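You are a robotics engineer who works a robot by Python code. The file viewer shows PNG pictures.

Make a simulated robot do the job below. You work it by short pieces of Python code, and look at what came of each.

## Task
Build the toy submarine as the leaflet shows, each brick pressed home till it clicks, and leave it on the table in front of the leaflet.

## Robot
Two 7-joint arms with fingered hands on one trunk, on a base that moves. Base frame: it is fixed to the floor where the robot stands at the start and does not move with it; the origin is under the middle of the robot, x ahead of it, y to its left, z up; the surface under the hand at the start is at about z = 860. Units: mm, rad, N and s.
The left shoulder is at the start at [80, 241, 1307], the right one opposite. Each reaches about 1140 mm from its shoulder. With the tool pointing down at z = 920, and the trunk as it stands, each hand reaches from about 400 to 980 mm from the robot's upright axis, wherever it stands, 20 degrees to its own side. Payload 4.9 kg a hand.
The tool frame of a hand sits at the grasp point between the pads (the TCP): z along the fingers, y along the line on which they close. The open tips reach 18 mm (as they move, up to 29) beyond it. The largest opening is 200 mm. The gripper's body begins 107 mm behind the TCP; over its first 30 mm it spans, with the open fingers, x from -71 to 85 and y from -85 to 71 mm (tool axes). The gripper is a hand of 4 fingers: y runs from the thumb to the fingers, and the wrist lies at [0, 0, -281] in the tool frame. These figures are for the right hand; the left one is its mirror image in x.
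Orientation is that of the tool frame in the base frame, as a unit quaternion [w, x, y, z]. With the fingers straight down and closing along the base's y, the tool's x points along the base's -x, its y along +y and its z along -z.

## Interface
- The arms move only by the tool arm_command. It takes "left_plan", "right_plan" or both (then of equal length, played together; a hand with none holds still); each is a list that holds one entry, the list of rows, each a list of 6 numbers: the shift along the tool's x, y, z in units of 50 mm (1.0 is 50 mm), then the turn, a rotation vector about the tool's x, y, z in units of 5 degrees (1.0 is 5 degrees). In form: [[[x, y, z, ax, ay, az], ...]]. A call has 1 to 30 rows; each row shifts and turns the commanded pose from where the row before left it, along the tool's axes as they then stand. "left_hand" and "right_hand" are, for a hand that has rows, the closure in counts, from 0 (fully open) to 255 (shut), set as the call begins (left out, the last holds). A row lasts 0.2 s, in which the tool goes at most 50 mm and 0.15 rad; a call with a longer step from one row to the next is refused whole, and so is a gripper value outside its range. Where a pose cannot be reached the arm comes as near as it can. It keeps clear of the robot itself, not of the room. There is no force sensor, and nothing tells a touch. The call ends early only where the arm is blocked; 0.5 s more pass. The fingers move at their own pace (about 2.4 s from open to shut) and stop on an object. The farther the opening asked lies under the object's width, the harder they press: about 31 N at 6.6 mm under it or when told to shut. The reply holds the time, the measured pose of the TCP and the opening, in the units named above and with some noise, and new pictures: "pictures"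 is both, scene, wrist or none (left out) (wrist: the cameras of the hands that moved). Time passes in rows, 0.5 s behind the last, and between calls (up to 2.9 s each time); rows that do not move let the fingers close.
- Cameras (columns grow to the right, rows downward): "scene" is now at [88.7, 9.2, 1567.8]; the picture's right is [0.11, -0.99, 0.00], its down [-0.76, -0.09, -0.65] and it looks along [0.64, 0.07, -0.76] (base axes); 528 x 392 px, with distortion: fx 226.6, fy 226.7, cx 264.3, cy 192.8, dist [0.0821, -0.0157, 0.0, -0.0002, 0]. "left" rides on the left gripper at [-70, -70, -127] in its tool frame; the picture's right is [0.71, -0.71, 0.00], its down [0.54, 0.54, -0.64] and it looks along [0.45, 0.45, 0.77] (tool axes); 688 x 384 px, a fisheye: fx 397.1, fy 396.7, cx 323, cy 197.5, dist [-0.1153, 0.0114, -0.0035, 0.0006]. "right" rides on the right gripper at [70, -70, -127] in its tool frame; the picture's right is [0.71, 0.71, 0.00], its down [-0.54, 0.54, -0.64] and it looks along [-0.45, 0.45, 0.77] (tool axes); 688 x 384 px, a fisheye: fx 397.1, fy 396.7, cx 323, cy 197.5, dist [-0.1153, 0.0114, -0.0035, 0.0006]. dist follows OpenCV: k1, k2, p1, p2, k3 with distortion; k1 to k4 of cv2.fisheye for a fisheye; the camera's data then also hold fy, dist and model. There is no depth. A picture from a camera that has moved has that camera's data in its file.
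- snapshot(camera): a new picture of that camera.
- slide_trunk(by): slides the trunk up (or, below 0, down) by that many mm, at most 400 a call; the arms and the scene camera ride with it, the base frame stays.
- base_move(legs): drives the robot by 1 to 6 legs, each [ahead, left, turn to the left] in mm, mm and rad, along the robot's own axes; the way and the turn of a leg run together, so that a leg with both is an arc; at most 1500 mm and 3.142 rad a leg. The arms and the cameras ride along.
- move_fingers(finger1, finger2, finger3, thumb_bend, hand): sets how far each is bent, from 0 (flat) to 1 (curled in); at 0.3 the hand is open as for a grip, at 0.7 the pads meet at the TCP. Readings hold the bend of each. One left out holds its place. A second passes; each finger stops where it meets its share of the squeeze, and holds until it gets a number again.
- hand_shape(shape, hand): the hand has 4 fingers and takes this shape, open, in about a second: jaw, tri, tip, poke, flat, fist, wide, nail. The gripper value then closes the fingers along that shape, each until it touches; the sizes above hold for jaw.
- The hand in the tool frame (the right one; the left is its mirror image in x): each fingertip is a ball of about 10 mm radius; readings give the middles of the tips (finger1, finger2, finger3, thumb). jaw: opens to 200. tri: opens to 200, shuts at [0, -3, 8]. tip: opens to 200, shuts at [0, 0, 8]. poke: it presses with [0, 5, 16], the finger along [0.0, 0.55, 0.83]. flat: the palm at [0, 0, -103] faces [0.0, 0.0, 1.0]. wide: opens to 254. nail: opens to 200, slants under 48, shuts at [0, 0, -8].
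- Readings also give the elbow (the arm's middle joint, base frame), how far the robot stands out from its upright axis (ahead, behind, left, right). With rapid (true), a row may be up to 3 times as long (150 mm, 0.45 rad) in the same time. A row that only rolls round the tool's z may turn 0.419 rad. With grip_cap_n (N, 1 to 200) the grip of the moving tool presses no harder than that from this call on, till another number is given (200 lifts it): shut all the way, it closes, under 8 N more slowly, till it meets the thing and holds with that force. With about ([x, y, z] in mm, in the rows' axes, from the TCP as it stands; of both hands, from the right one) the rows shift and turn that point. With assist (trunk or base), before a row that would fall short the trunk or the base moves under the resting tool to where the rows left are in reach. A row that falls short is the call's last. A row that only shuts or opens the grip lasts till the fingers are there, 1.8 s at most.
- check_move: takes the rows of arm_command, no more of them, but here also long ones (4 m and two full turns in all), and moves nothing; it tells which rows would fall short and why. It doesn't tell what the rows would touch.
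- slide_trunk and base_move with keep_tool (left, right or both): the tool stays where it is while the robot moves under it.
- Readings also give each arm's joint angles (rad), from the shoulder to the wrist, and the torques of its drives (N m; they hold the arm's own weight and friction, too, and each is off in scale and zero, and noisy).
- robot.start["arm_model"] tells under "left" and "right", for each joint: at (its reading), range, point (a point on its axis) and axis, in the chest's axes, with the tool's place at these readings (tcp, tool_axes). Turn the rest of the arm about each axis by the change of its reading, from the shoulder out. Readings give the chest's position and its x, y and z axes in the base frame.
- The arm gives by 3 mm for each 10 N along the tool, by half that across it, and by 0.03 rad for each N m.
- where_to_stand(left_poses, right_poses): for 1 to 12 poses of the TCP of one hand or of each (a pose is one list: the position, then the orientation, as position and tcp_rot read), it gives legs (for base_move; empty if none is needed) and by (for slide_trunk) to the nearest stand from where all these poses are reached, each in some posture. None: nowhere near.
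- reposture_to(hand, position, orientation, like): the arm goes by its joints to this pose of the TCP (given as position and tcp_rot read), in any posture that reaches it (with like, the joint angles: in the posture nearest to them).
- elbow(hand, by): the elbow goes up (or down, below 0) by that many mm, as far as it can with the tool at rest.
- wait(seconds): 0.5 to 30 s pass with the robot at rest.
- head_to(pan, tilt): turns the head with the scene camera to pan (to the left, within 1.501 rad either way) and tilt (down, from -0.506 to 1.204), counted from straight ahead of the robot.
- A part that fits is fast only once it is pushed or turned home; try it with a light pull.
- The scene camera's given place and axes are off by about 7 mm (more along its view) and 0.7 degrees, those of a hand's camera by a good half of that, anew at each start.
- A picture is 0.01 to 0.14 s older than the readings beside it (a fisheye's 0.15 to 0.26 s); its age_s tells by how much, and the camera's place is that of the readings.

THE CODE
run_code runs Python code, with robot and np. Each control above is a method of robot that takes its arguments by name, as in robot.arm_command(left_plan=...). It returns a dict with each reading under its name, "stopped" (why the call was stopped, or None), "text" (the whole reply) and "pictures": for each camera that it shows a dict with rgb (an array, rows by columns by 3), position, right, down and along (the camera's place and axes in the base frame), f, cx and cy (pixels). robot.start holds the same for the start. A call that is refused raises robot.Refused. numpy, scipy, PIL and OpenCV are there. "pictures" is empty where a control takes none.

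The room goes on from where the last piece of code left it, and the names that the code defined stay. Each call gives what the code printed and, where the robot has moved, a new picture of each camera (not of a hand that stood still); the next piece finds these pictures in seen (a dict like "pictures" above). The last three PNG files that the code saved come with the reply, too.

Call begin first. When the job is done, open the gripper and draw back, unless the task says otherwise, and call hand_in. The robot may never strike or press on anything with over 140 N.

Request:
begin()

```text
The code runs in /workdir/runs/start0.
time_s: 0.0
left_position: [571.5, 670.4, 1057.2]
left_tcp_rot: [0.001, 0.0, 1.0, 0.001]
left_width: 199.7
left_shape: jaw
left_bend: [0.3, 0.3, 0.3, 0.3]
left_fingertips: [[-109.9, -0.1, 8.0], [0.8, 109.6, 7.9], [109.4, -0.5, 7.5], [0.2, -110.3, 8.6]]
left_joint angles: [-0.045, 1.511, 1.464, 1.573, -1.524, -1.679, 0.049]
left_joint torques: [-3.63, 34.25, -6.41, -5.12, 0.13, -0.09, -0.37]
left_elbow: [525.6, 261.1, 1283.4]
right_position: [644.4, -265.2, 1163.7]
right_tcp_rot: [0.0, 0.0, 1.0, -0.002]
right_width: 199.8
right_shape: jaw
right_bend: [0.3, 0.3, 0.3, 0.3]
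right_fingertips: [[109.0, -0.6, 8.4], [0.2, 109.1, 8.9], [-108.8, -0.2, 8.2], [-0.1, -110.2, 7.9]]
right_joint angles: [0.831, 1.44, -1.169, 1.808, 1.541, -2.0, -0.625]
right_joint torques: [1.16, 21.9, 16.26, -0.77, 0.28, 0.09, -0.15]
right_elbow: [407.6, -543.9, 1266.9]
trunk travel left (down, up): [-325.0, 515.0]
robot x, y, heading: [0.6, 1.8, 0.002]
stands out: [764.0, 304.0, 790.0, 635.0]
chest position: [-18.9, 0.4, 1309.5]
chest axes: [[0.9999, 0.0, 0.0144], [0.0, 1.0, 0.0], [-0.0144, 0.0, 0.9999]]
head pan, tilt: [0.113, 0.881]
at 0 s; pictures: scene, right, left
```

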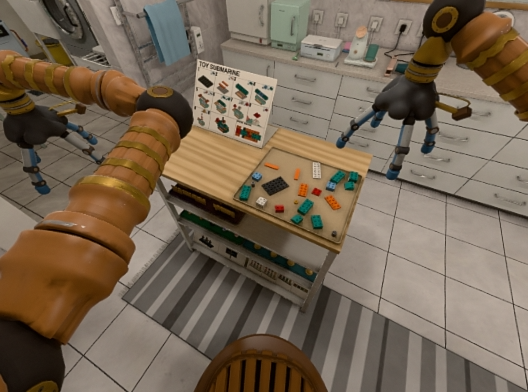

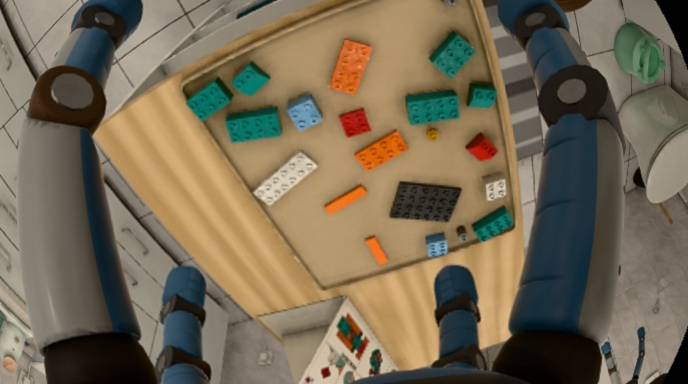

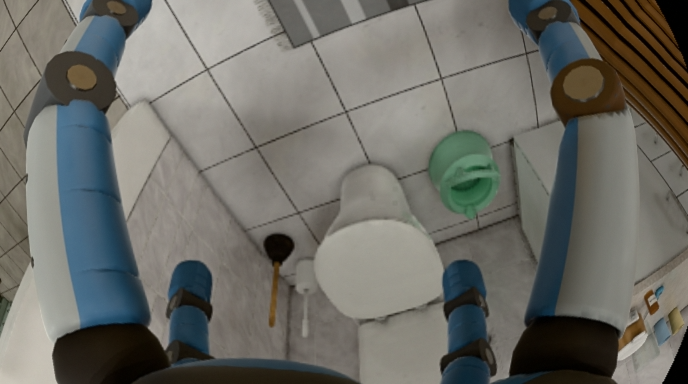

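```python
from PIL import Image
import cv2, json
print(robot.start.keys())
for k,v in robot.start.items():
    if k not in ('pictures','text'): print(k, v)
for c,p in robot.start['pictures'].items():
    print(c, {k:v for k,v in p.items() if k!='rgb'})
s=robot.start['pictures']['scene']['rgb']
Image.fromarray(s[40:270,150:390]).resize((1200,1150),Image.LANCZOS).save('a.png')
s=robot.start['pictures']['right']['rgb']
Image.fromarray(s[0:384,150:560]).resize((1230,1152),Image.LANCZOS).save('b.png')
```

```text
dict_keys(['stopped', 'text', 'time_s', 'left_position', 'left_tcp_rot', 'left_width', 'left_shape', 'left_bend', 'left_fingertips', 'left_joint angles', 'left_joint torques', 'left_elbow', 'right_position', 'right_tcp_rot', 'right_width', 'right_shape', 'right_bend', 'right_fingertips', 'right_joint angles', 'right_joint torques', 'right_elbow', 'trunk travel left (down, up)', 'robot x, y, heading', 'stands out', 'chest position', 'chest axes', 'head pan, tilt', 'pictures', 'arm_model'])
stopped None
time_s 0.0
left_position [571.5, 670.4, 1057.2]
left_tcp_rot [0.001, 0.0, 1.0, 0.001]
left_width 199.7
left_shape jaw
left_bend [0.3, 0.3, 0.3, 0.3]
left_fingertips [[-109.9, -0.1, 8.0], [0.8, 109.6, 7.9], [109.4, -0.5, 7.5], [0.2, -110.3, 8.6]]
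left_joint angles [-0.045, 1.511, 1.464, 1.573, -1.524, -1.679, 0.049]
left_joint torques [-3.63, 34.25, -6.41, -5.12, 0.13, -0.09, -0.37]
left_elbow [525.6, 261.1, 1283.4]
right_position [644.4, -265.2, 1163.7]
right_tcp_rot [0.0, 0.0, 1.0, -0.002]
right_width 199.8
right_shape jaw
right_bend [0.3, 0.3, 0.3, 0.3]
right_fingertips [[109.0, -0.6, 8.4], [0.2, 109.1, 8.9], [-108.8, -0.2, 8.2], [-0.1, -110.2, 7.9]]
right_joint angles [0.831, 1.44, -1.169, 1.808, 1.541, -2.0, -0.625]
right_joint torques [1.16, 21.9, 16.26, -0.77, 0.28, 0.09, -0.15]
right_elbow [407.6, -543.9, 1266.9]
trunk travel left (down, up) [-325.0, 515.0]
robot x, y, heading [0.6, 1.8, 0.002]
stands out [764.0, 304.0, 790.0, 635.0]
chest position [-18.9, 0.4, 1309.5]
chest axes [[0.9999, 0.0, 0.0144], [0.0, 1.0, 0.0], [-0.0144, 0.0, 0.9999]]
head pan, tilt [0.113, 0.881]
arm_model {'left': {'at': [-0.0459, 1.51215, 1.46416, 1.57219, -1.52437, -1.67813, 0.04869], 'range': [[-1.8675, 1.8675], [-1.15192, 2.16421], [-2.56563, 2.56563], [0.03491, 2.56563], [-2.86234, 2.86234], [-2.00713, 2.00713], [-3.00197, 3.00197]], 'point': [[100.3, 240.9, 106.1], [98.7, 240.9, -4.2], [232.4, 234.8, -13.9], [546.5, 261.5, -32.4], [594.6, 390.9, -21.4], [609.2, 669.6, 8.2], [607.3, 669.6, -61.7]], 'axis': [[0.0144, 0.0, 0.9999], [-0.0459, -0.9989, 0.0006], [-0.9963, 0.0458, 0.0729], [0.0675, -0.1091, 0.9917], [-0.052, -0.993, -0.1057], [0.9984, -0.0495, -0.0266], [0.0267, 0.0002, 0.9996]], 'slides': [False, False, False, False, False, False, False], 'tcp': [601.7, 669.6, -272.4], 'tool_axes': [[-0.9996, 0.0008, 0.0267], [0.0008, 1.0, -0.0002], [-0.0267, -0.0002, -0.9996]]}, 'right': {'at': [0.83113, 1.4399, -1.16937, 1.80764, 1.54078, -2.0005, -0.62553], 'range': [[-1.8675, 1.8675], [-1.15192, 2.16421], [-2.56563, 2.56563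], [0.03491, 2.56563], [-2.86234, 2.86234], [-2.00713, 2.00713], [-3.00197, 3.00197]], 'point': [[100.3, -241.0, 106.1], [98.7, -241.0, -4.2], [188.1, -339.2, -23.0], [426.5, -544.4, -51.2], [532.1, -470.7, -0.4], [684.6, -263.4, 111.7], [682.7, -263.6, 41.7]], 'axis': [[-0.0144, 0.0, -0.9999], [-0.7387, -0.674, 0.0106], [0.6663, -0.7324, -0.1401], [-0.1945, -0.3521, 0.9155], [0.5434, 0.7383, 0.3994], [0.8104, -0.5855, -0.0203], [-0.0274, -0.0033, -0.9996]], 'slides': [False, False, False, False, False, False, False], 'tcp': [676.9, -264.3, -168.9], 'tool_axes': [[-0.9996, -0.0001, 0.0274], [-0.0002, 1.0, -0.0033], [-0.0274, -0.0033, -0.9996]]}}
scene {'position': array([  88.7,    9.2, 1567.8]), 'right': array([ 0.1126, -0.9936,  0.0016]), 'down': array([-0.7579, -0.087 , -0.6465]), 'along': array([ 0.6425,  0.0716, -0.7629]), 'f': 226.6, 'cx': 264.3, 'cy': 192.8, 'fy': 226.7, 'dist': array([ 0.0821, -0.0157,  0.    , -0.0002,  0.    ]), 'model': 'radial', 'age_s': 0.043}
right {'position': array([ 573.6, -333.4, 1289.6]), 'right': array([-0.7066,  0.7077, -0.0043]), 'down': array([0.5407, 0.5438, 0.6418]), 'along': array([ 0.4564,  0.4511, -0.7669]), 'f': 397.1, 'cx': 323.0, 'cy': 197.5, 'fy': 396.7, 'dist': array([-0.1153,  0.0114, -0.0035,  0.0006]), 'model': 'fisheye', 'age_s': 0.209}
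left {'position': array([ 640.6,  599.9, 1184.4]), 'right': array([-0.7075, -0.7067, -0.0024]), 'down': array([-0.5435,  0.5419,  0.641 ]), 'along': array([-0.4517,  0.4548, -0.7675]), 'f': 397.1, 'cx': 323.0, 'cy': 197.5, 'fy': 396.7, 'dist': array([-0.1153,  0.0114, -0.0035,  0.0006]), 'model': 'fisheye', 'age_s': 0.233}
at 0 s; pictures: a.png, b.png
```

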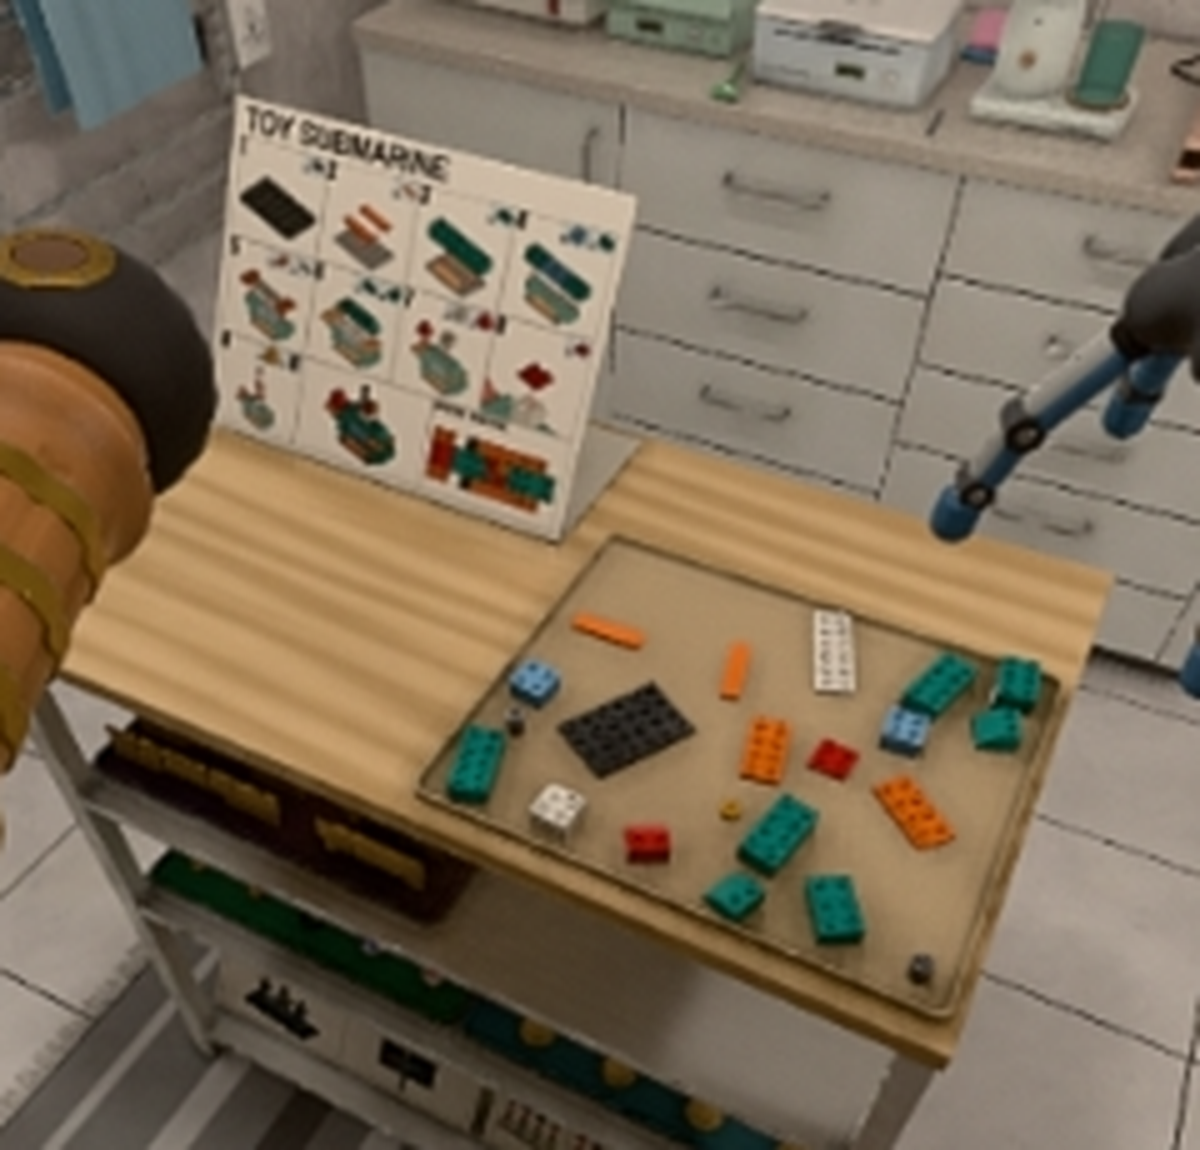

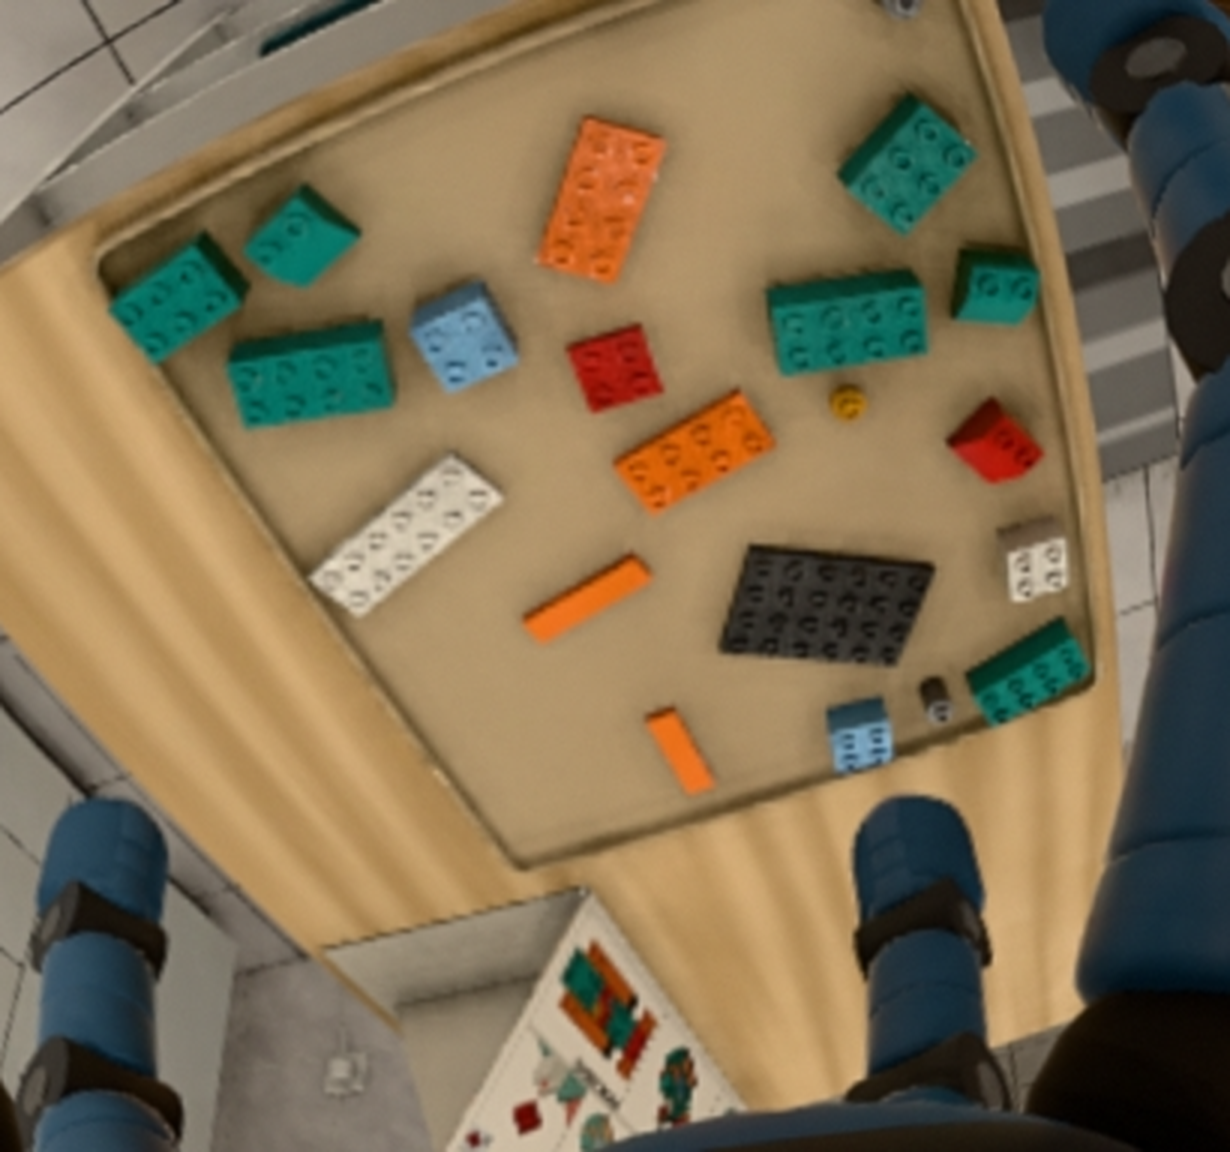

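```python
src = r'''
import numpy as np, cv2, time
from PIL import Image, ImageDraw
from scipy.spatial.transform import Rotation as Rot
np.set_printoptions(precision=2, suppress=True, linewidth=160)
def q2R(q): return Rot.from_quat([q[1],q[2],q[3],q[0]]).as_matrix()
def R2q(R):
    q=Rot.from_matrix(R).as_quat(); return [float(q[3]),float(q[0]),float(q[1]),float(q[2])]
def camR(p):
    M=np.array([p['right'],p['down'],p['along']],float).T
    u,s,vt=np.linalg.svd(M); return u@vt
def camK(p): return np.array([[p['f'],0,p['cx']],[0,p['fy'],p['cy']],[0,0,1.]])
def rays_c(p,uv):
    uv=np.array(uv,float).reshape(-1,1,2)
    if p['model']=='fisheye':
        x=(uv[:,0,0]-p['cx'])/p['f']; y=(uv[:,0,1]-p['cy'])/p['fy']
        td=np.hypot(x,y); k=p['dist']; t=td.copy()
        for i in range(20):
            t2=t*t
            f=t*(1+k[0]*t2+k[1]*t2**2+k[2]*t2**3+k[3]*t2**4)-td
            df=1+3*k[0]*t2+5*k[1]*t2**2+7*k[2]*t2**3+9*k[3]*t2**4
            t=t-f/df
        s=np.sin(t)/np.maximum(td,1e-9)
        return np.stack([x*s,y*s,np.cos(t)],1)
    n=cv2.undistortPoints(uv,camK(p),np.array(p['dist'],float)).reshape(-1,2)
    d=np.c_[n,np.ones(len(n))]; return d/np.linalg.norm(d,axis=1,keepdims=True)
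def rays(p,uv): return rays_c(p,uv)@camR(p).T
def onz(p,uv,z):
    d=rays(p,uv); o=np.array(p['position'],float)
    return o+d*((z-o[2])/d[:,2])[:,None]
def proj_c(p,X):
    X=np.asarray(X,float).reshape(-1,3)
    if p['model']=='fisheye':
        r=np.hypot(X[:,0],X[:,1]); t=np.arctan2(r,X[:,2]); k=p['dist']; t2=t*t
        td=t*(1+k[0]*t2+k[1]*t2**2+k[2]*t2**3+k[3]*t2**4); s=td/np.maximum(r,1e-9)
        return np.stack([p['cx']+p['f']*X[:,0]*s,p['cy']+p['fy']*X[:,1]*s],1)
    x=X[:,0]/X[:,2]; y=X[:,1]/X[:,2]; k=p['dist']; r2=x*x+y*y
    m=1+k[0]*r2+k[1]*r2**2+k[4]*r2**3
    xd=x*m+2*k[2]*x*y+k[3]*(r2+2*x*x); yd=y*m+k[2]*(r2+2*y*y)+2*k[3]*x*y
    return np.stack([p['cx']+p['f']*xd,p['cy']+p['fy']*yd],1)
def proj(p,X):
    X=np.asarray(X,float).reshape(-1,3)
    return proj_c(p,(X-np.array(p['position'],float))@camR(p))
def tri(obs):
    A=np.zeros((3,3)); b=np.zeros(3); L=[]
    for p,uv in obs:
        d=rays(p,[uv])[0]; o=np.array(p['position'],float); M=np.eye(3)-np.outer(d,d); A+=M; b+=M@o; L.append((M,o))
    X=np.linalg.solve(A,b)
    return X,[round(float(np.linalg.norm(M@(X-o))),2) for M,o in L]
def rectify(p,O,U,V,w,h,s):
    # picture of the plane O + U*col/s + V*row/s
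    c,r=np.meshgrid(np.arange(int(w*s)),np.arange(int(h*s)))
    X=np.array(O,float)+c.reshape(-1,1)/s*np.array(U,float)+r.reshape(-1,1)/s*np.array(V,float)
    uv=proj(p,X).astype(np.float32).reshape(c.shape+(2,))
    return cv2.remap(p['rgb'],uv[...,0],uv[...,1],cv2.INTER_CUBIC)
def save(a,name,scale=1):
    im=Image.fromarray(np.ascontiguousarray(a))
    if scale!=1: im=im.resize((int(im.width*scale),int(im.height*scale)),Image.LANCZOS)
    im.save(name)
def crop(p,x0,y0,x1,y1,s,name):
    save(p['rgb'][y0:y1,x0:x1],name,s)
'''
open('h1.py','w').write(src); exec(src)
S=robot.start['pictures']['scene']; Rr=robot.start['pictures']['right']
def a2s(x,y): return (150+(x+.5)/5-.5,40+(y+.5)/5-.5)
def b2r(x,y): return (150+(x+.5)/3-.5,(y+.5)/3-.5)
for n,a,b in [('yellow',(730,808),(848,402)),('red',(833,757),(615,368)),('tile',(608,630),(680,750)),('tile2',(735,670),(587,598)),('leafBR',(556,541),(587,888)),('black',(627,728),(828,604)),('white',(834,651),(407,535))]:
    print(n,tri([(S,a2s(*a)),(Rr,b2r(*b))]))
for n,a in [('tabFR',(1113,574)),('tabNR',(948,1045)),('tabNL',(60,665)),('leafBL',(215,425)),('leafBR',(556,541)),('trayFL',(615,535)),('trayNL',(417,792)),('trayNR',(945,1015)),('trayFR',(1060,680))]:
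    print(n,onz(S,[a2s(*a)],860))
```

```text
yellow (array([654.68, -53.92, 858.16]), [2.27, 2.27])
red (array([ 717.91, -136.4 ,  858.31]), [2.13, 2.13])
tile (array([850.01,  62.15, 857.05]), [1.98, 1.98])
tile2 (array([811.41, -53.87, 857.87]), [1.41, 1.41])
leafBR (array([977.3 , 125.91, 851.92]), [1.85, 1.85])
black (array([730.55,  34.42, 857.74]), [2.6, 2.6])
white (array([ 842.55, -140.4 ,  860.24]), [1.49, 1.49])
tabFR [[ 976.46 -399.77  860.  ]]
tabNR [[ 469.85 -201.55  860.  ]]
tabNL [[748.24 532.05 860.  ]]
leafBL [[1118.81  513.25  860.  ]]
leafBR [[970.11 125.22 860.  ]]
trayFL [[985.93  68.58 860.  ]]
trayNL [[643.38 197.19 860.  ]]
trayNR [[ 492.11 -201.92  860.  ]]
trayFR [[ 829.24 -330.4   860.  ]]
at 0 s; pictures: none, as the robot has not moved
```

```python
ims=[]
for pan,tilt in [(1.3,1.0),(0.5,0.9),(-1.0,1.0),(0.3,0.75)]:
    r=robot.head_to(pan=pan,tilt=tilt); ims.append(r['pictures']['scene'])
save(np.vstack([np.hstack([ims[0]['rgb'],ims[1]['rgb']]),np.hstack([ims[2]['rgb'],ims[3]['rgb']])]),'a.png',1.4)
print(r['text'])
```

```text
time_s: 7.2
left_position: [571.7, 669.1, 1057.0]
left_tcp_rot: [0.002, 0.001, 1.0, 0.001]
left_width: 199.7
left_shape: jaw
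left_bend: [0.3, 0.3, 0.3, 0.3]
left_fingertips: [[-109.9, -0.1, 8.0], [0.8, 109.6, 7.9], [109.4, -0.5, 7.5], [0.2, -110.3, 8.6]]
left_joint angles: [-0.047, 1.511, 1.464, 1.574, -1.524, -1.679, 0.049]
left_joint torques: [-3.53, 36.29, -5.63, -4.12, 0.04, -0.17, -0.34]
left_elbow: [526.7, 258.8, 1283.0]
right_position: [643.3, -264.3, 1161.9]
right_tcp_rot: [0.0, 0.0, 1.0, -0.002]
right_width: 199.8
right_shape: jaw
right_bend: [0.3, 0.3, 0.3, 0.3]
right_fingertips: [[109.0, -0.6, 8.4], [0.2, 109.1, 8.9], [-108.8, -0.2, 8.2], [-0.1, -110.2, 7.9]]
right_joint angles: [0.833, 1.438, -1.169, 1.81, 1.539, -2.0, -0.627]
right_joint torques: [1.14, 21.89, 16.29, -0.79, 0.26, 0.11, -0.1]
right_elbow: [407.7, -544.7, 1264.2]
trunk travel left (down, up): [-325.0, 515.0]
robot x, y, heading: [0.6, 1.8, 0.002]
stands out: [764.0, 304.0, 789.0, 635.0]
chest position: [-18.9, 0.4, 1309.5]
chest axes: [[0.9999, 0.0, 0.0144], [0.0, 1.0, 0.0], [-0.0144, 0.0, 0.9999]]
head pan, tilt: [0.298, 0.75]
at 7 s; pictures: scene, a.png
```

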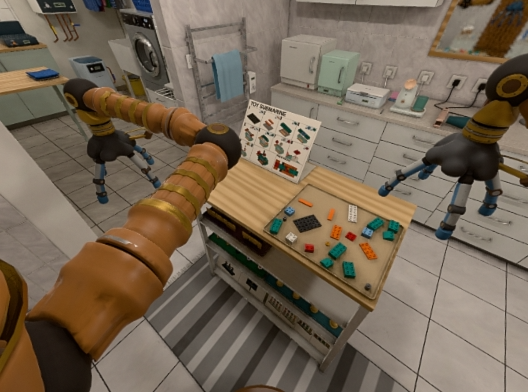

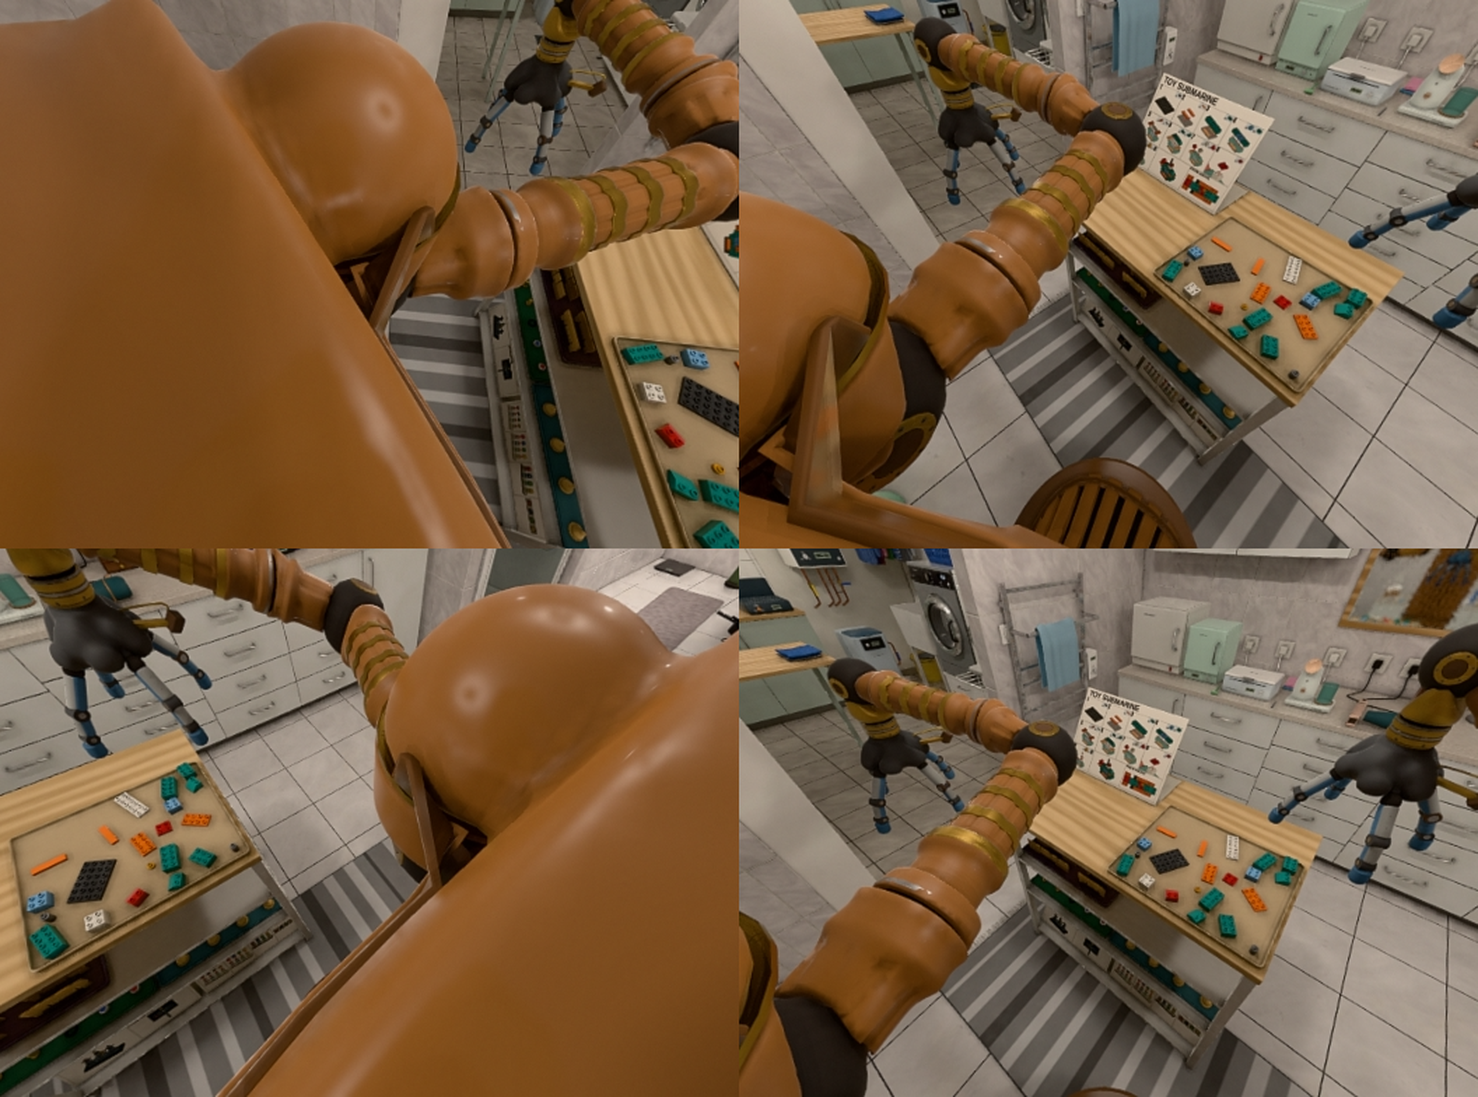

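```python
L=robot.start['pictures']['left']
O=np.array([470,-201,0]); U=np.array([.935,-.355,0]); V=np.array([.355,.935,0])
def uv(X): X=np.atleast_2d(X); return np.c_[(X-O)@U,(X-O)@V,X[:,2]]
for n,a in [('jamb',(150,102)),('wall',(200,170)),('corner',(290,290)),('potty',(465,150)),('potty2',(465,135)),('toilet',(370,168)),('cab',(513,140)),('rug',(295,48))]:
    X=onz(L,[a],0); print(n,X,uv(X))
print('robot',uv(np.array([0,0,0.])))
p=ims[1]
# top view of the table plane
top=rectify(p,O+np.array([0,0,855])+U*700+V*1100,-V,-U,1300,900,0.9); save(top,'a.png')
p=ims[3]
top=rectify(p,O+np.array([0,0,855])+U*700+V*1100,-V,-U,1300,900,0.9); save(top,'b.png')
```

```text
jamb [[ 697.38 1425.1     0.  ]] [[-364.67 1601.12    0.  ]]
wall [[ 374.82 1539.04    0.  ]] [[-706.71 1593.15    0.  ]]
corner [[-366.24 1845.35    0.  ]] [[-1508.34  1616.48     0.  ]]
potty [[-268.39  760.02    0.  ]] [[-1031.55   636.43     0.  ]]
potty2 [[-212.5   722.96    0.  ]] [[-966.15  621.62    0.  ]]
toilet [[ -78.57 1078.62    0.  ]] [[-967.18 1001.7     0.  ]]
cab [[-370.2   576.52    0.  ]] [[-1061.61   428.71     0.  ]]
rug [[434.62 933.62   0.  ]] [[-435.87 1048.31    0.  ]]
robot [[-510.81   21.09    0.  ]]
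at 7 s; pictures: a.png, b.png
```

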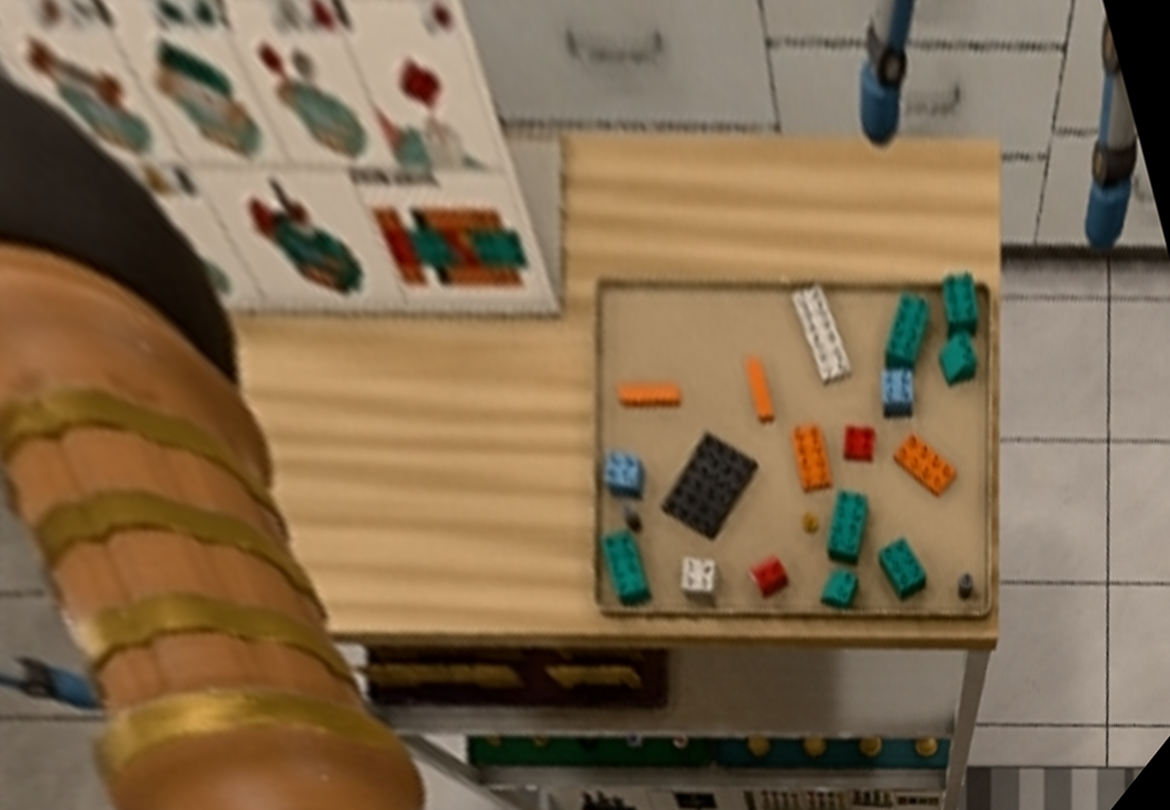

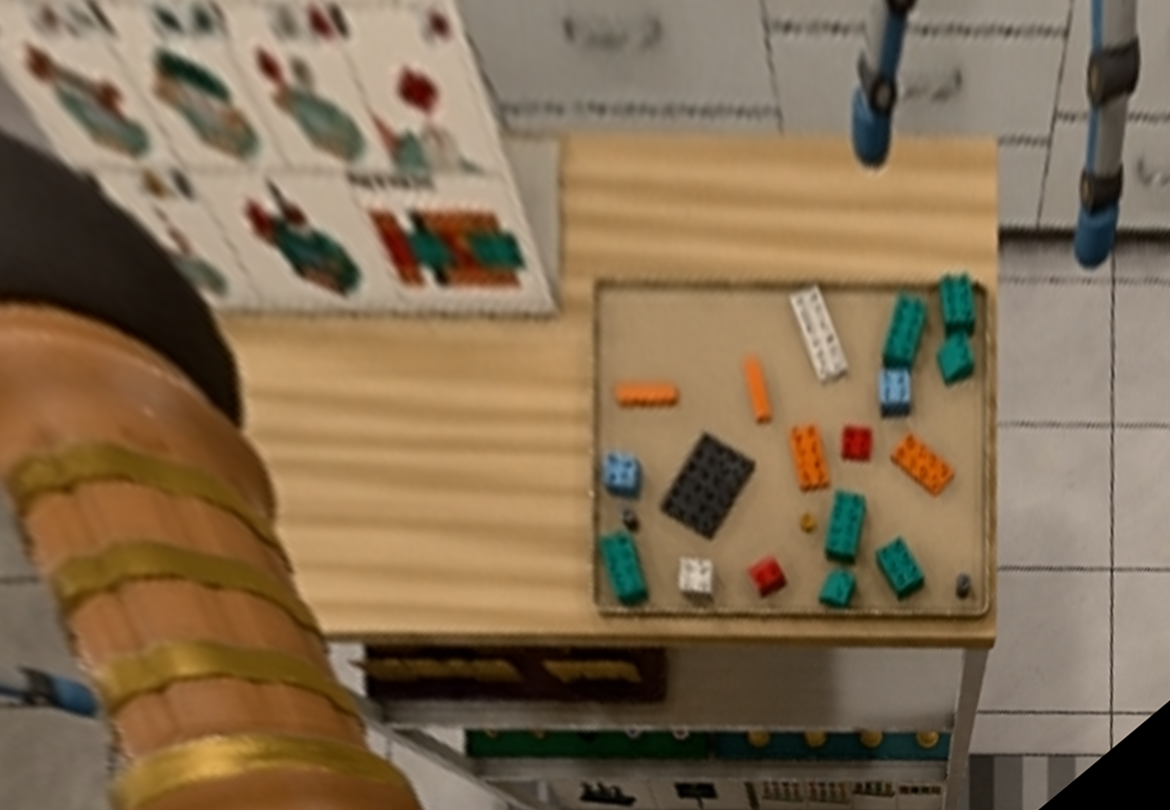

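```python
r=robot.base_move(legs=[[0,0,-0.365],[60,410,0]])
print(r['text'])
r=robot.head_to(pan=0,tilt=0.85)
```

```text
time_s: 10.8
left_position: [983.4, 783.4, 1056.8]
left_tcp_rot: [0.001, 0.184, 0.983, -0.002]
left_width: 199.7
left_shape: jaw
left_bend: [0.3, 0.3, 0.3, 0.3]
left_fingertips: [[-109.9, -0.1, 8.0], [0.8, 109.6, 7.9], [109.4, -0.5, 7.5], [0.2, -110.3, 8.6]]
left_joint angles: [-0.049, 1.513, 1.463, 1.578, -1.524, -1.679, 0.047]
left_joint torques: [-5.74, 35.37, -6.07, -4.46, 0.2, -0.02, -0.3]
left_elbow: [791.8, 413.9, 1284.9]
right_position: [711.3, -113.6, 1163.3]
right_tcp_rot: [0.0, 0.185, 0.983, -0.004]
right_width: 199.8
right_shape: jaw
right_bend: [0.3, 0.3, 0.3, 0.3]
right_fingertips: [[109.0, -0.6, 8.4], [0.2, 109.1, 8.9], [-108.8, -0.2, 8.2], [-0.1, -110.2, 7.9]]
right_joint angles: [0.834, 1.438, -1.169, 1.81, 1.538, -2.0, -0.627]
right_joint torques: [2.63, 21.59, 16.12, -1.24, 0.15, 0.08, -0.18]
right_elbow: [388.8, -289.2, 1265.0]
trunk travel left (down, up): [-325.0, 515.0]
robot x, y, heading: [204.4, 363.1, -0.369]
stands out: [764.0, 304.0, 791.0, 632.0]
chest position: [191.8, 374.5, 1309.5]
chest axes: [[0.9321, -0.3619, 0.014], [0.362, 0.9322, -0.0029], [-0.012, 0.0078, 0.9999]]
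head pan, tilt: [0.298, 0.75]
at 12 s; pictures: scene, right, left
```

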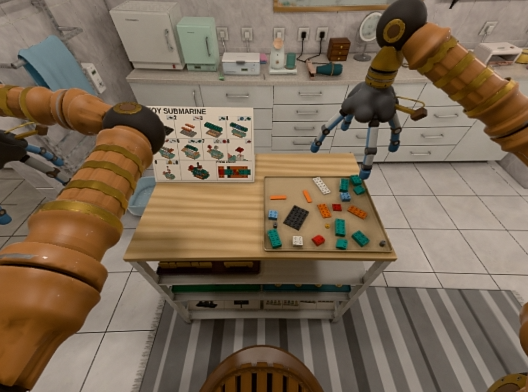

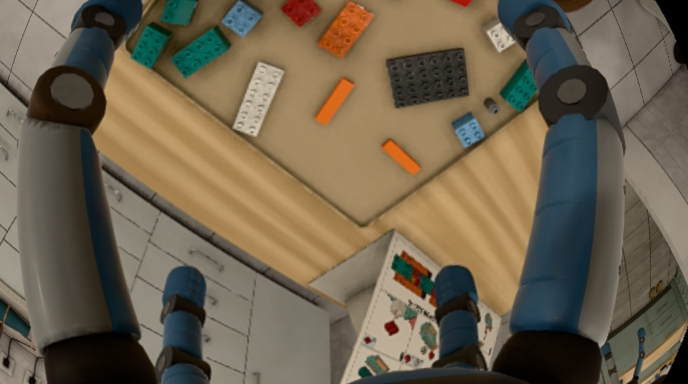

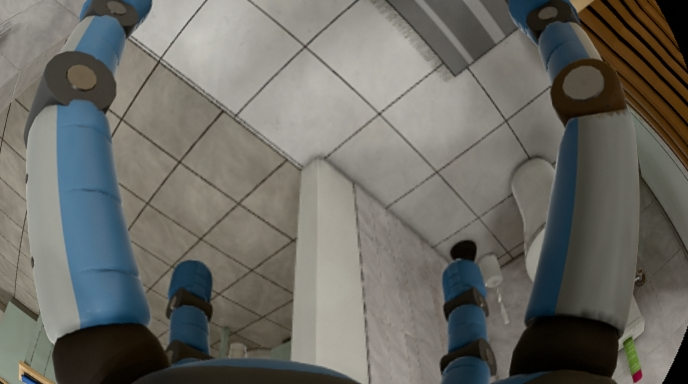

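```python
src = r'''
YAW=-0.363
O_T=np.array([470.,-201.,0.]); R_T=Rot.from_euler('z',YAW).as_matrix()
def b2t(X): return (np.asarray(X,float)-O_T)@R_T
def t2b(X): return np.asarray(X,float)@R_T.T+O_T
def picT(p,r=None,hand=None):
    q=dict(p); q['position']=b2t(p['position'])
    for k in ('right','down','along'): q[k]=np.asarray(p[k],float)@R_T
    return q
ST={'last':None}
def pose(h,r=None):
    r=r or ST['last']
    return b2t(r[h+'_position']), R_T.T@q2R(r[h+'_tcp_rot'])
def upd(r):
    if 'left_position' in r: ST['last']=r
    if r.get('stopped'): print('STOPPED:',r['stopped'])
    return r
def Rz(a): return Rot.from_euler('z',a,degrees=True).as_matrix()
def Rx(a): return Rot.from_euler('x',a,degrees=True).as_matrix()
def Ry(a): return Rot.from_euler('y',a,degrees=True).as_matrix()
RD=np.diag([-1.,1.,-1.])
def Rdown(yaw): return Rz(yaw)@RD
def mkrows(P0,R0,P1,R1,step=40,astep=0.13,nmin=1):
    rv=Rot.from_matrix(R0.T@R1).as_rotvec()
    n=int(max(nmin,np.ceil(np.linalg.norm(P1-P0)/step),np.ceil(np.linalg.norm(rv)/astep)))
    rows=[]; R=R0.copy(); dR=Rot.from_rotvec(rv/n).as_matrix()
    for i in range(n):
        d=R.T@((P1-P0)/n)
        rows.append([float(x) for x in np.r_[d/50,np.degrees(rv/n)/5]]); R=R@dR
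    return rows
def chk(h,P1,R1):
    P0,R0=pose(h); rows=mkrows(P0,R0,np.array(P1,float),R1,step=80,astep=0.2)
    return robot.check_move(**{h+'_plan':[rows]})['text']
def snap(c):
    r=robot.snapshot(camera=c); upd(r); return picT(r['pictures'][c])
'''
open('h2.py','w').write(src); exec(src)
upd(r)
S2=picT(r['pictures']['scene']); S0=picT(S); S1=picT(ims[3])
save(S2['rgb'][90:280,110:410],'a.png',4)
print(pose('left'),pose('right'))
```

```text
(array([ 131.6 , 1099.69, 1058.  ]), array([[-1.  ,  0.01,  0.  ],
       [ 0.01,  1.  , -0.  ],
       [-0.  , -0.  , -1.  ]])) (array([ 195.95,  165.35, 1162.1 ]), array([[-1.  ,  0.01,  0.  ],
       [ 0.01,  1.  , -0.  ],
       [-0.  , -0.  , -1.  ]]))
at 12 s; pictures: a.png
```

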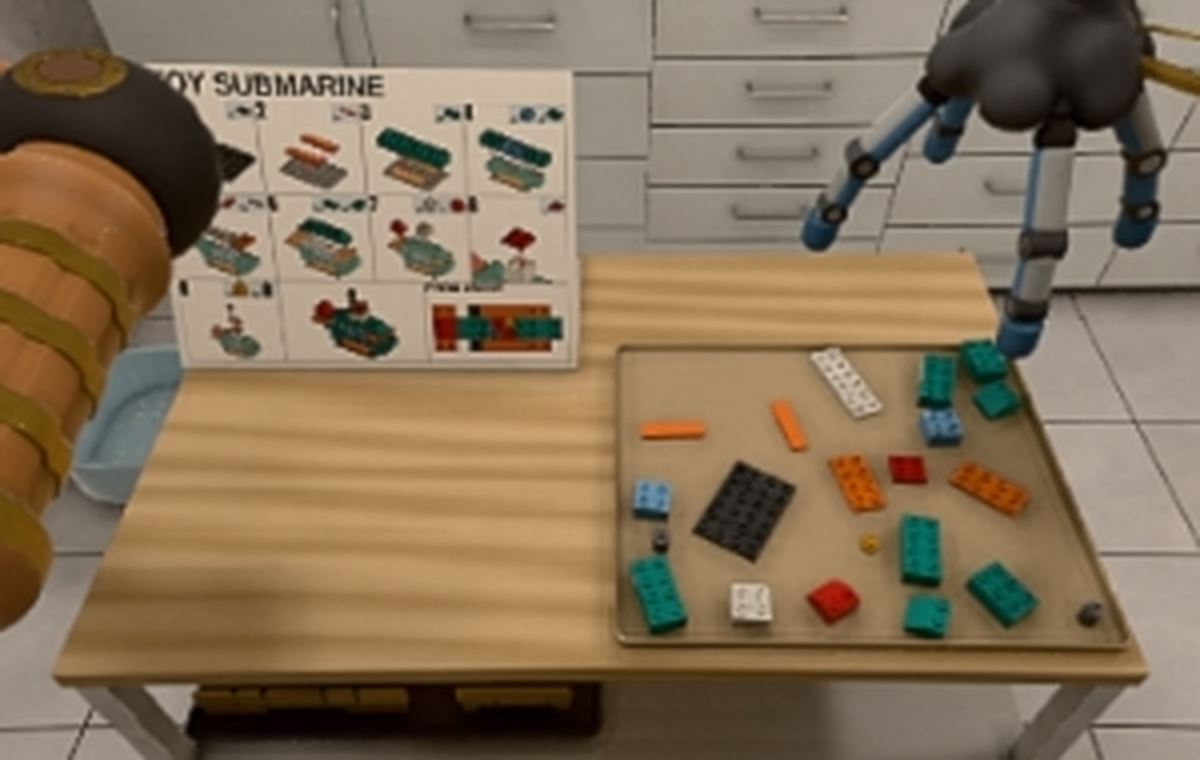

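```python
def c2s(x,y): return (110+(x+.5)/4-.5,90+(y+.5)/4-.5)
TR=tri([(S0,a2s(636,198)),(S2,c2s(573,71))]); BR=tri([(S0,a2s(556,541)),(S2,c2s(577,369))])
print(TR,BR)
print(onz(S2,[c2s(182,369),c2s(55,676),c2s(1147,676),c2s(970,254)],BR[0][2]))
def campose(h,C,look,flip=True):
    # tool pose which puts the hand camera at C looking along look; flip: picture upside down
    sx=1 if h=='right' else -1
    a=np.array([-0.454*sx,0.454,0.767]); a/=np.linalg.norm(a); rr=np.array([1,sx*1.,0])/2**.5; d=np.cross(a,rr)
    Mt=np.array([rr,d,a]).T
    A=np.array(look,float); A/=np.linalg.norm(A); r_=np.cross(A,[0,0,1.]); r_/=np.linalg.norm(r_)
    if flip: r_=-r_
    Mw=np.array([r_,np.cross(A,r_),A]).T
    R=Mw@Mt.T; P=np.array(C,float)-R@np.array([70*sx,-70,-127])
    return P,R
for h in ('left','right'):
    P,R=campose(h,[120,700,1130],[np.cos(.4),0,-np.sin(.4)])
    print(P,R); print(chk(h,P,R))
```

```text
(array([ 488.93,  474.21, 1129.83]), [0.59, 0.59]) (array([339.13, 475.83, 871.24]), [0.08, 0.08])
[[340.39 895.94 871.24]
 [ -6.51 884.64 871.24]
 [-12.56   7.91 871.24]
 [531.51   3.08 871.24]]
[ 266.04  700.   1062.16] [[ 0.63  0.63  0.46]
 [ 0.71 -0.71  0.  ]
 [ 0.32  0.32 -0.89]]
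every row is in reach
left fingertips at the last pose, as now bent (base frame): [[879.0, 310.0, 1018.0], [1008.0, 260.0, 1089.0], [1063.0, 406.0, 1088.0], [934.0, 455.0, 1018.0]]
[ 266.04  700.   1062.16] [[-0.63  0.63  0.46]
 [ 0.71  0.71  0.  ]
 [-0.32  0.32 -0.89]]
right hand would fall short: row 7 (row 7: the arm would meet the other arm; short by 70.0 mm and 0.122 rad; the last pose is in reach with the trunk moved by 150.0 mm; with assist the robot looks for a place from which the rows are in reach)
right fingertips at the last pose, as now bent (base frame): [[934.0, 454.0, 1016.0], [1063.0, 405.0, 1086.0], [1008.0, 261.0, 1086.0], [879.0, 309.0, 1016.0]]
at 12 s; pictures: scene
```

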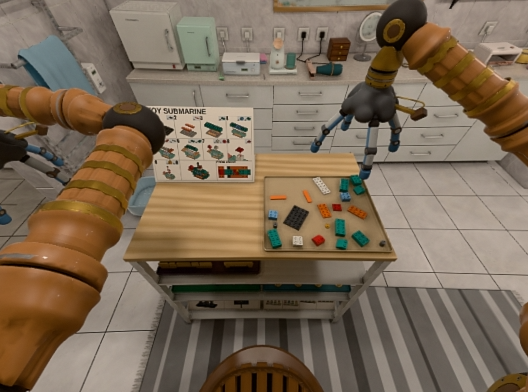

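```python
src=r'''
CMD={}
def sync(h,n=1):
    CMD[h]=pose(h)
def play(h,rows,hand=None,pics='none',**kw):
    r=None
    for i in range(0,len(rows),30):
        a={h+'_plan':[rows[i:i+30]]}
        if hand is not None: a[h+'_hand']=int(hand)
        r=upd(robot.arm_command(pictures=pics,**a,**kw))
        if r.get('stopped'): break
    return r
def go(h,P,R=None,step=40,astep=0.13,hand=None,nmin=1,extra=0,quiet=False,**kw):
    if h not in CMD: sync(h)
    P0,R0=CMD[h]; P=np.array(P,float); R=R0 if R is None else R
    rows=mkrows(P0,R0,P,R,step,astep,nmin)+[[0.]*6]*extra
    r=play(h,rows,hand,**kw)
    Pm,Rm=pose(h)
    CMD[h]=(P,R)
    e=Pm-P; ea=np.degrees(Rot.from_matrix(Rm@R.T).as_rotvec())
    if r.get('stopped') or np.linalg.norm(e)>15: sync(h); print('resync',r['text'][:300])
    if not quiet: print(h,'at',Pm,'err',e,'aerr',ea,'w',r[h+'_width'])
    return r
'''
open('h3.py','w').write(src); exec(src)
LN=np.array([-.866,0,.5]); LC=np.array([417,686,995.]); LUP=np.array([.5,0,.866])
P,R=campose('left',LC+LN*320,-LN)
print(P); print(chk('left',P,R))
r=go('left',[131,800,1120],Rdown(-20))
r=go('left',P,R)
pl=snap('left')
save(rectify(pl,LC+LUP*170+[0,240,0],[0,-1,0],-LUP,480,340,3),'a.png')
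```

```text
[ 276.44  686.   1069.68]
every row is in reach
left fingertips at the last pose, as now bent (base frame): [[879.0, 294.0, 1034.0], [1016.0, 243.0, 1087.0], [1071.0, 388.0, 1087.0], [934.0, 440.0, 1034.0]]
left at [ 131.65  799.33 1118.9 ] err [ 0.65 -0.67 -1.1 ] aerr [-0.12  0.11  0.2 ] w 199.7
left at [ 278.28  685.91 1067.3 ] err [ 1.84 -0.09 -2.38] aerr [0.09 0.14 0.3 ] w 199.7
at 18 s; pictures: scene, left, a.png
```

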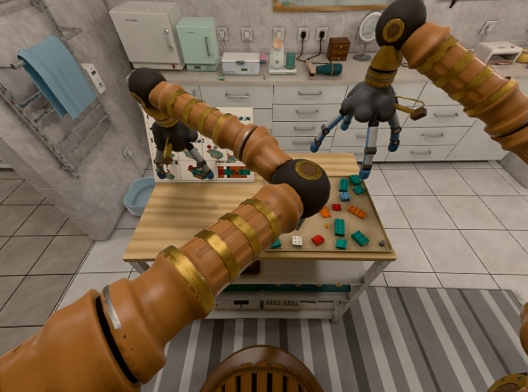

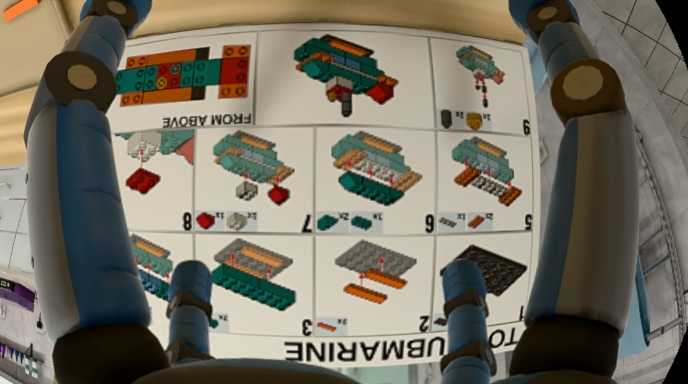

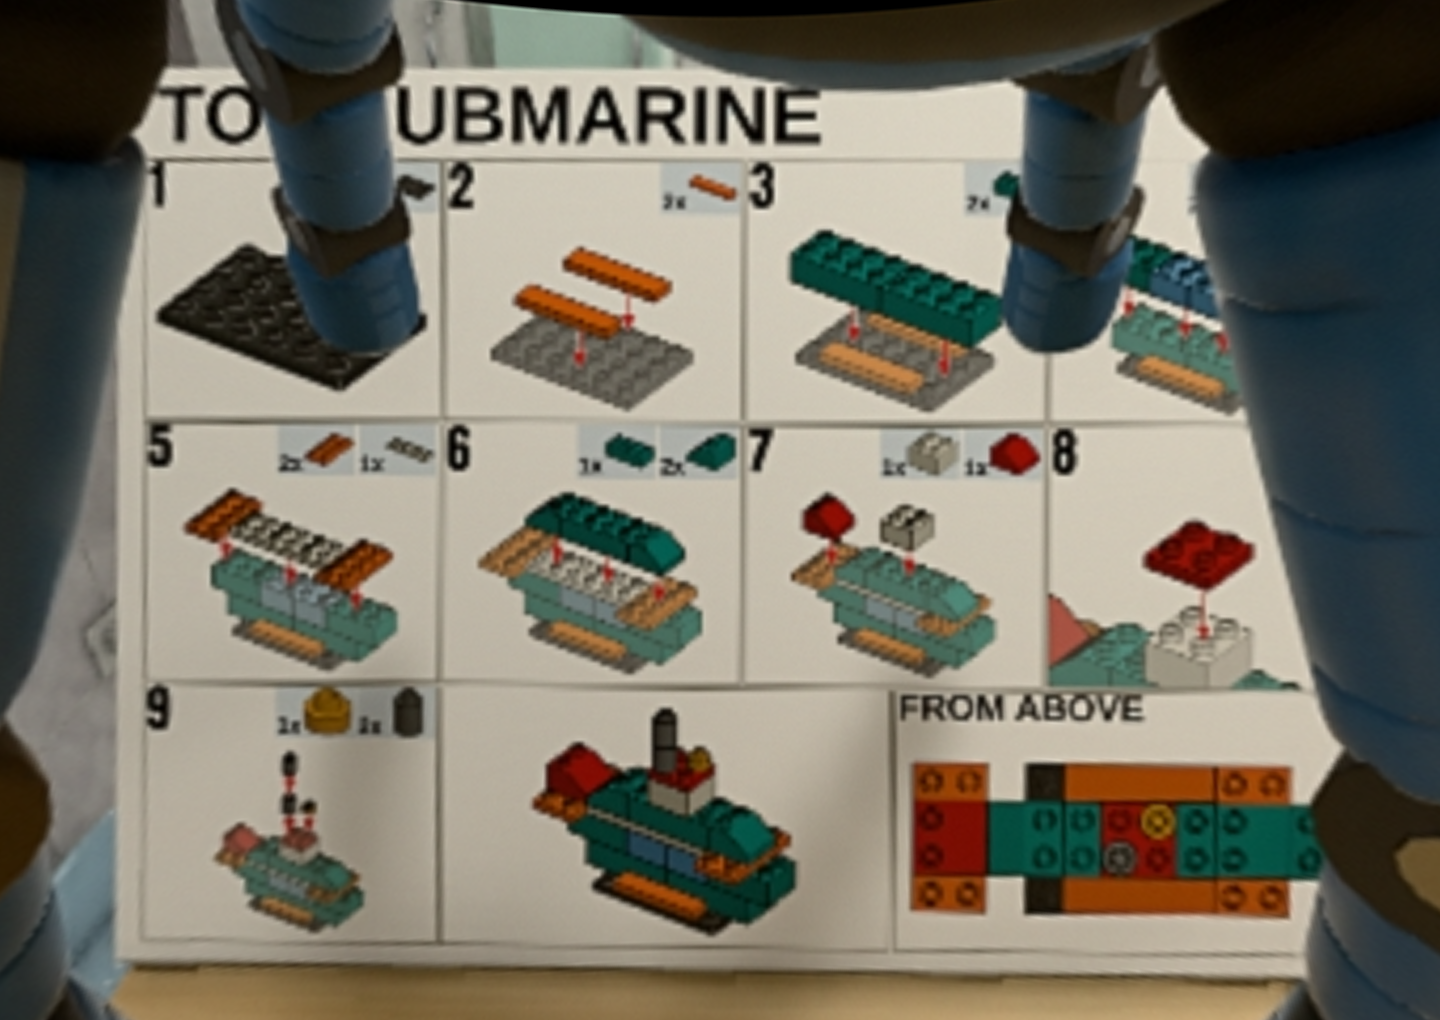

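```python
LV={}
for name,(dv,du) in {'TL':(105,75),'TR':(-105,75),'BR':(-110,-40),'BL':(90,-40)}.items():
    c=LC+[0,dv,0]+LUP*du
    P,R=campose('left',c+LN*270,-LN)
    r=go('left',P,R)
    LV[name]=[snap('left') for i in range(3)]
def lview(name,dv,du,w,h,s):
    acc=[rectify(p,LC+LUP*(du+h/2)+[0,dv+w/2,0],[0,-1,0],-LUP,w,h,s).astype(float) for p in LV[name][:1]]
    return np.mean(acc,0).astype(np.uint8)
save(lview('TL',105,35,220,190,6),'a.png');save(lview('TR',-105,35,220,190,6),'b.png');save(lview('BR',-100,-65,240,190,6),'c.png')
```

```text
left at [ 357.39  792.23 1106.8 ] err [ 0.14  1.23 -2.83] aerr [0.17 0.04 0.2 ] w 199.7
left at [ 357.61  582.11 1107.7 ] err [ 0.37  1.11 -1.93] aerr [0.11 0.14 0.19] w 199.7
left at [ 299.5   575.12 1009.2 ] err [-0.24 -0.88 -0.84] aerr [ 0.19 -0.23  0.23] w 199.7
left at [ 301.5   774.32 1007.5 ] err [ 1.76 -1.68 -2.54] aerr [-0.03  0.17  0.06] w 199.7
at 25 s; pictures: scene, left, a.png, b.png, c.png
```

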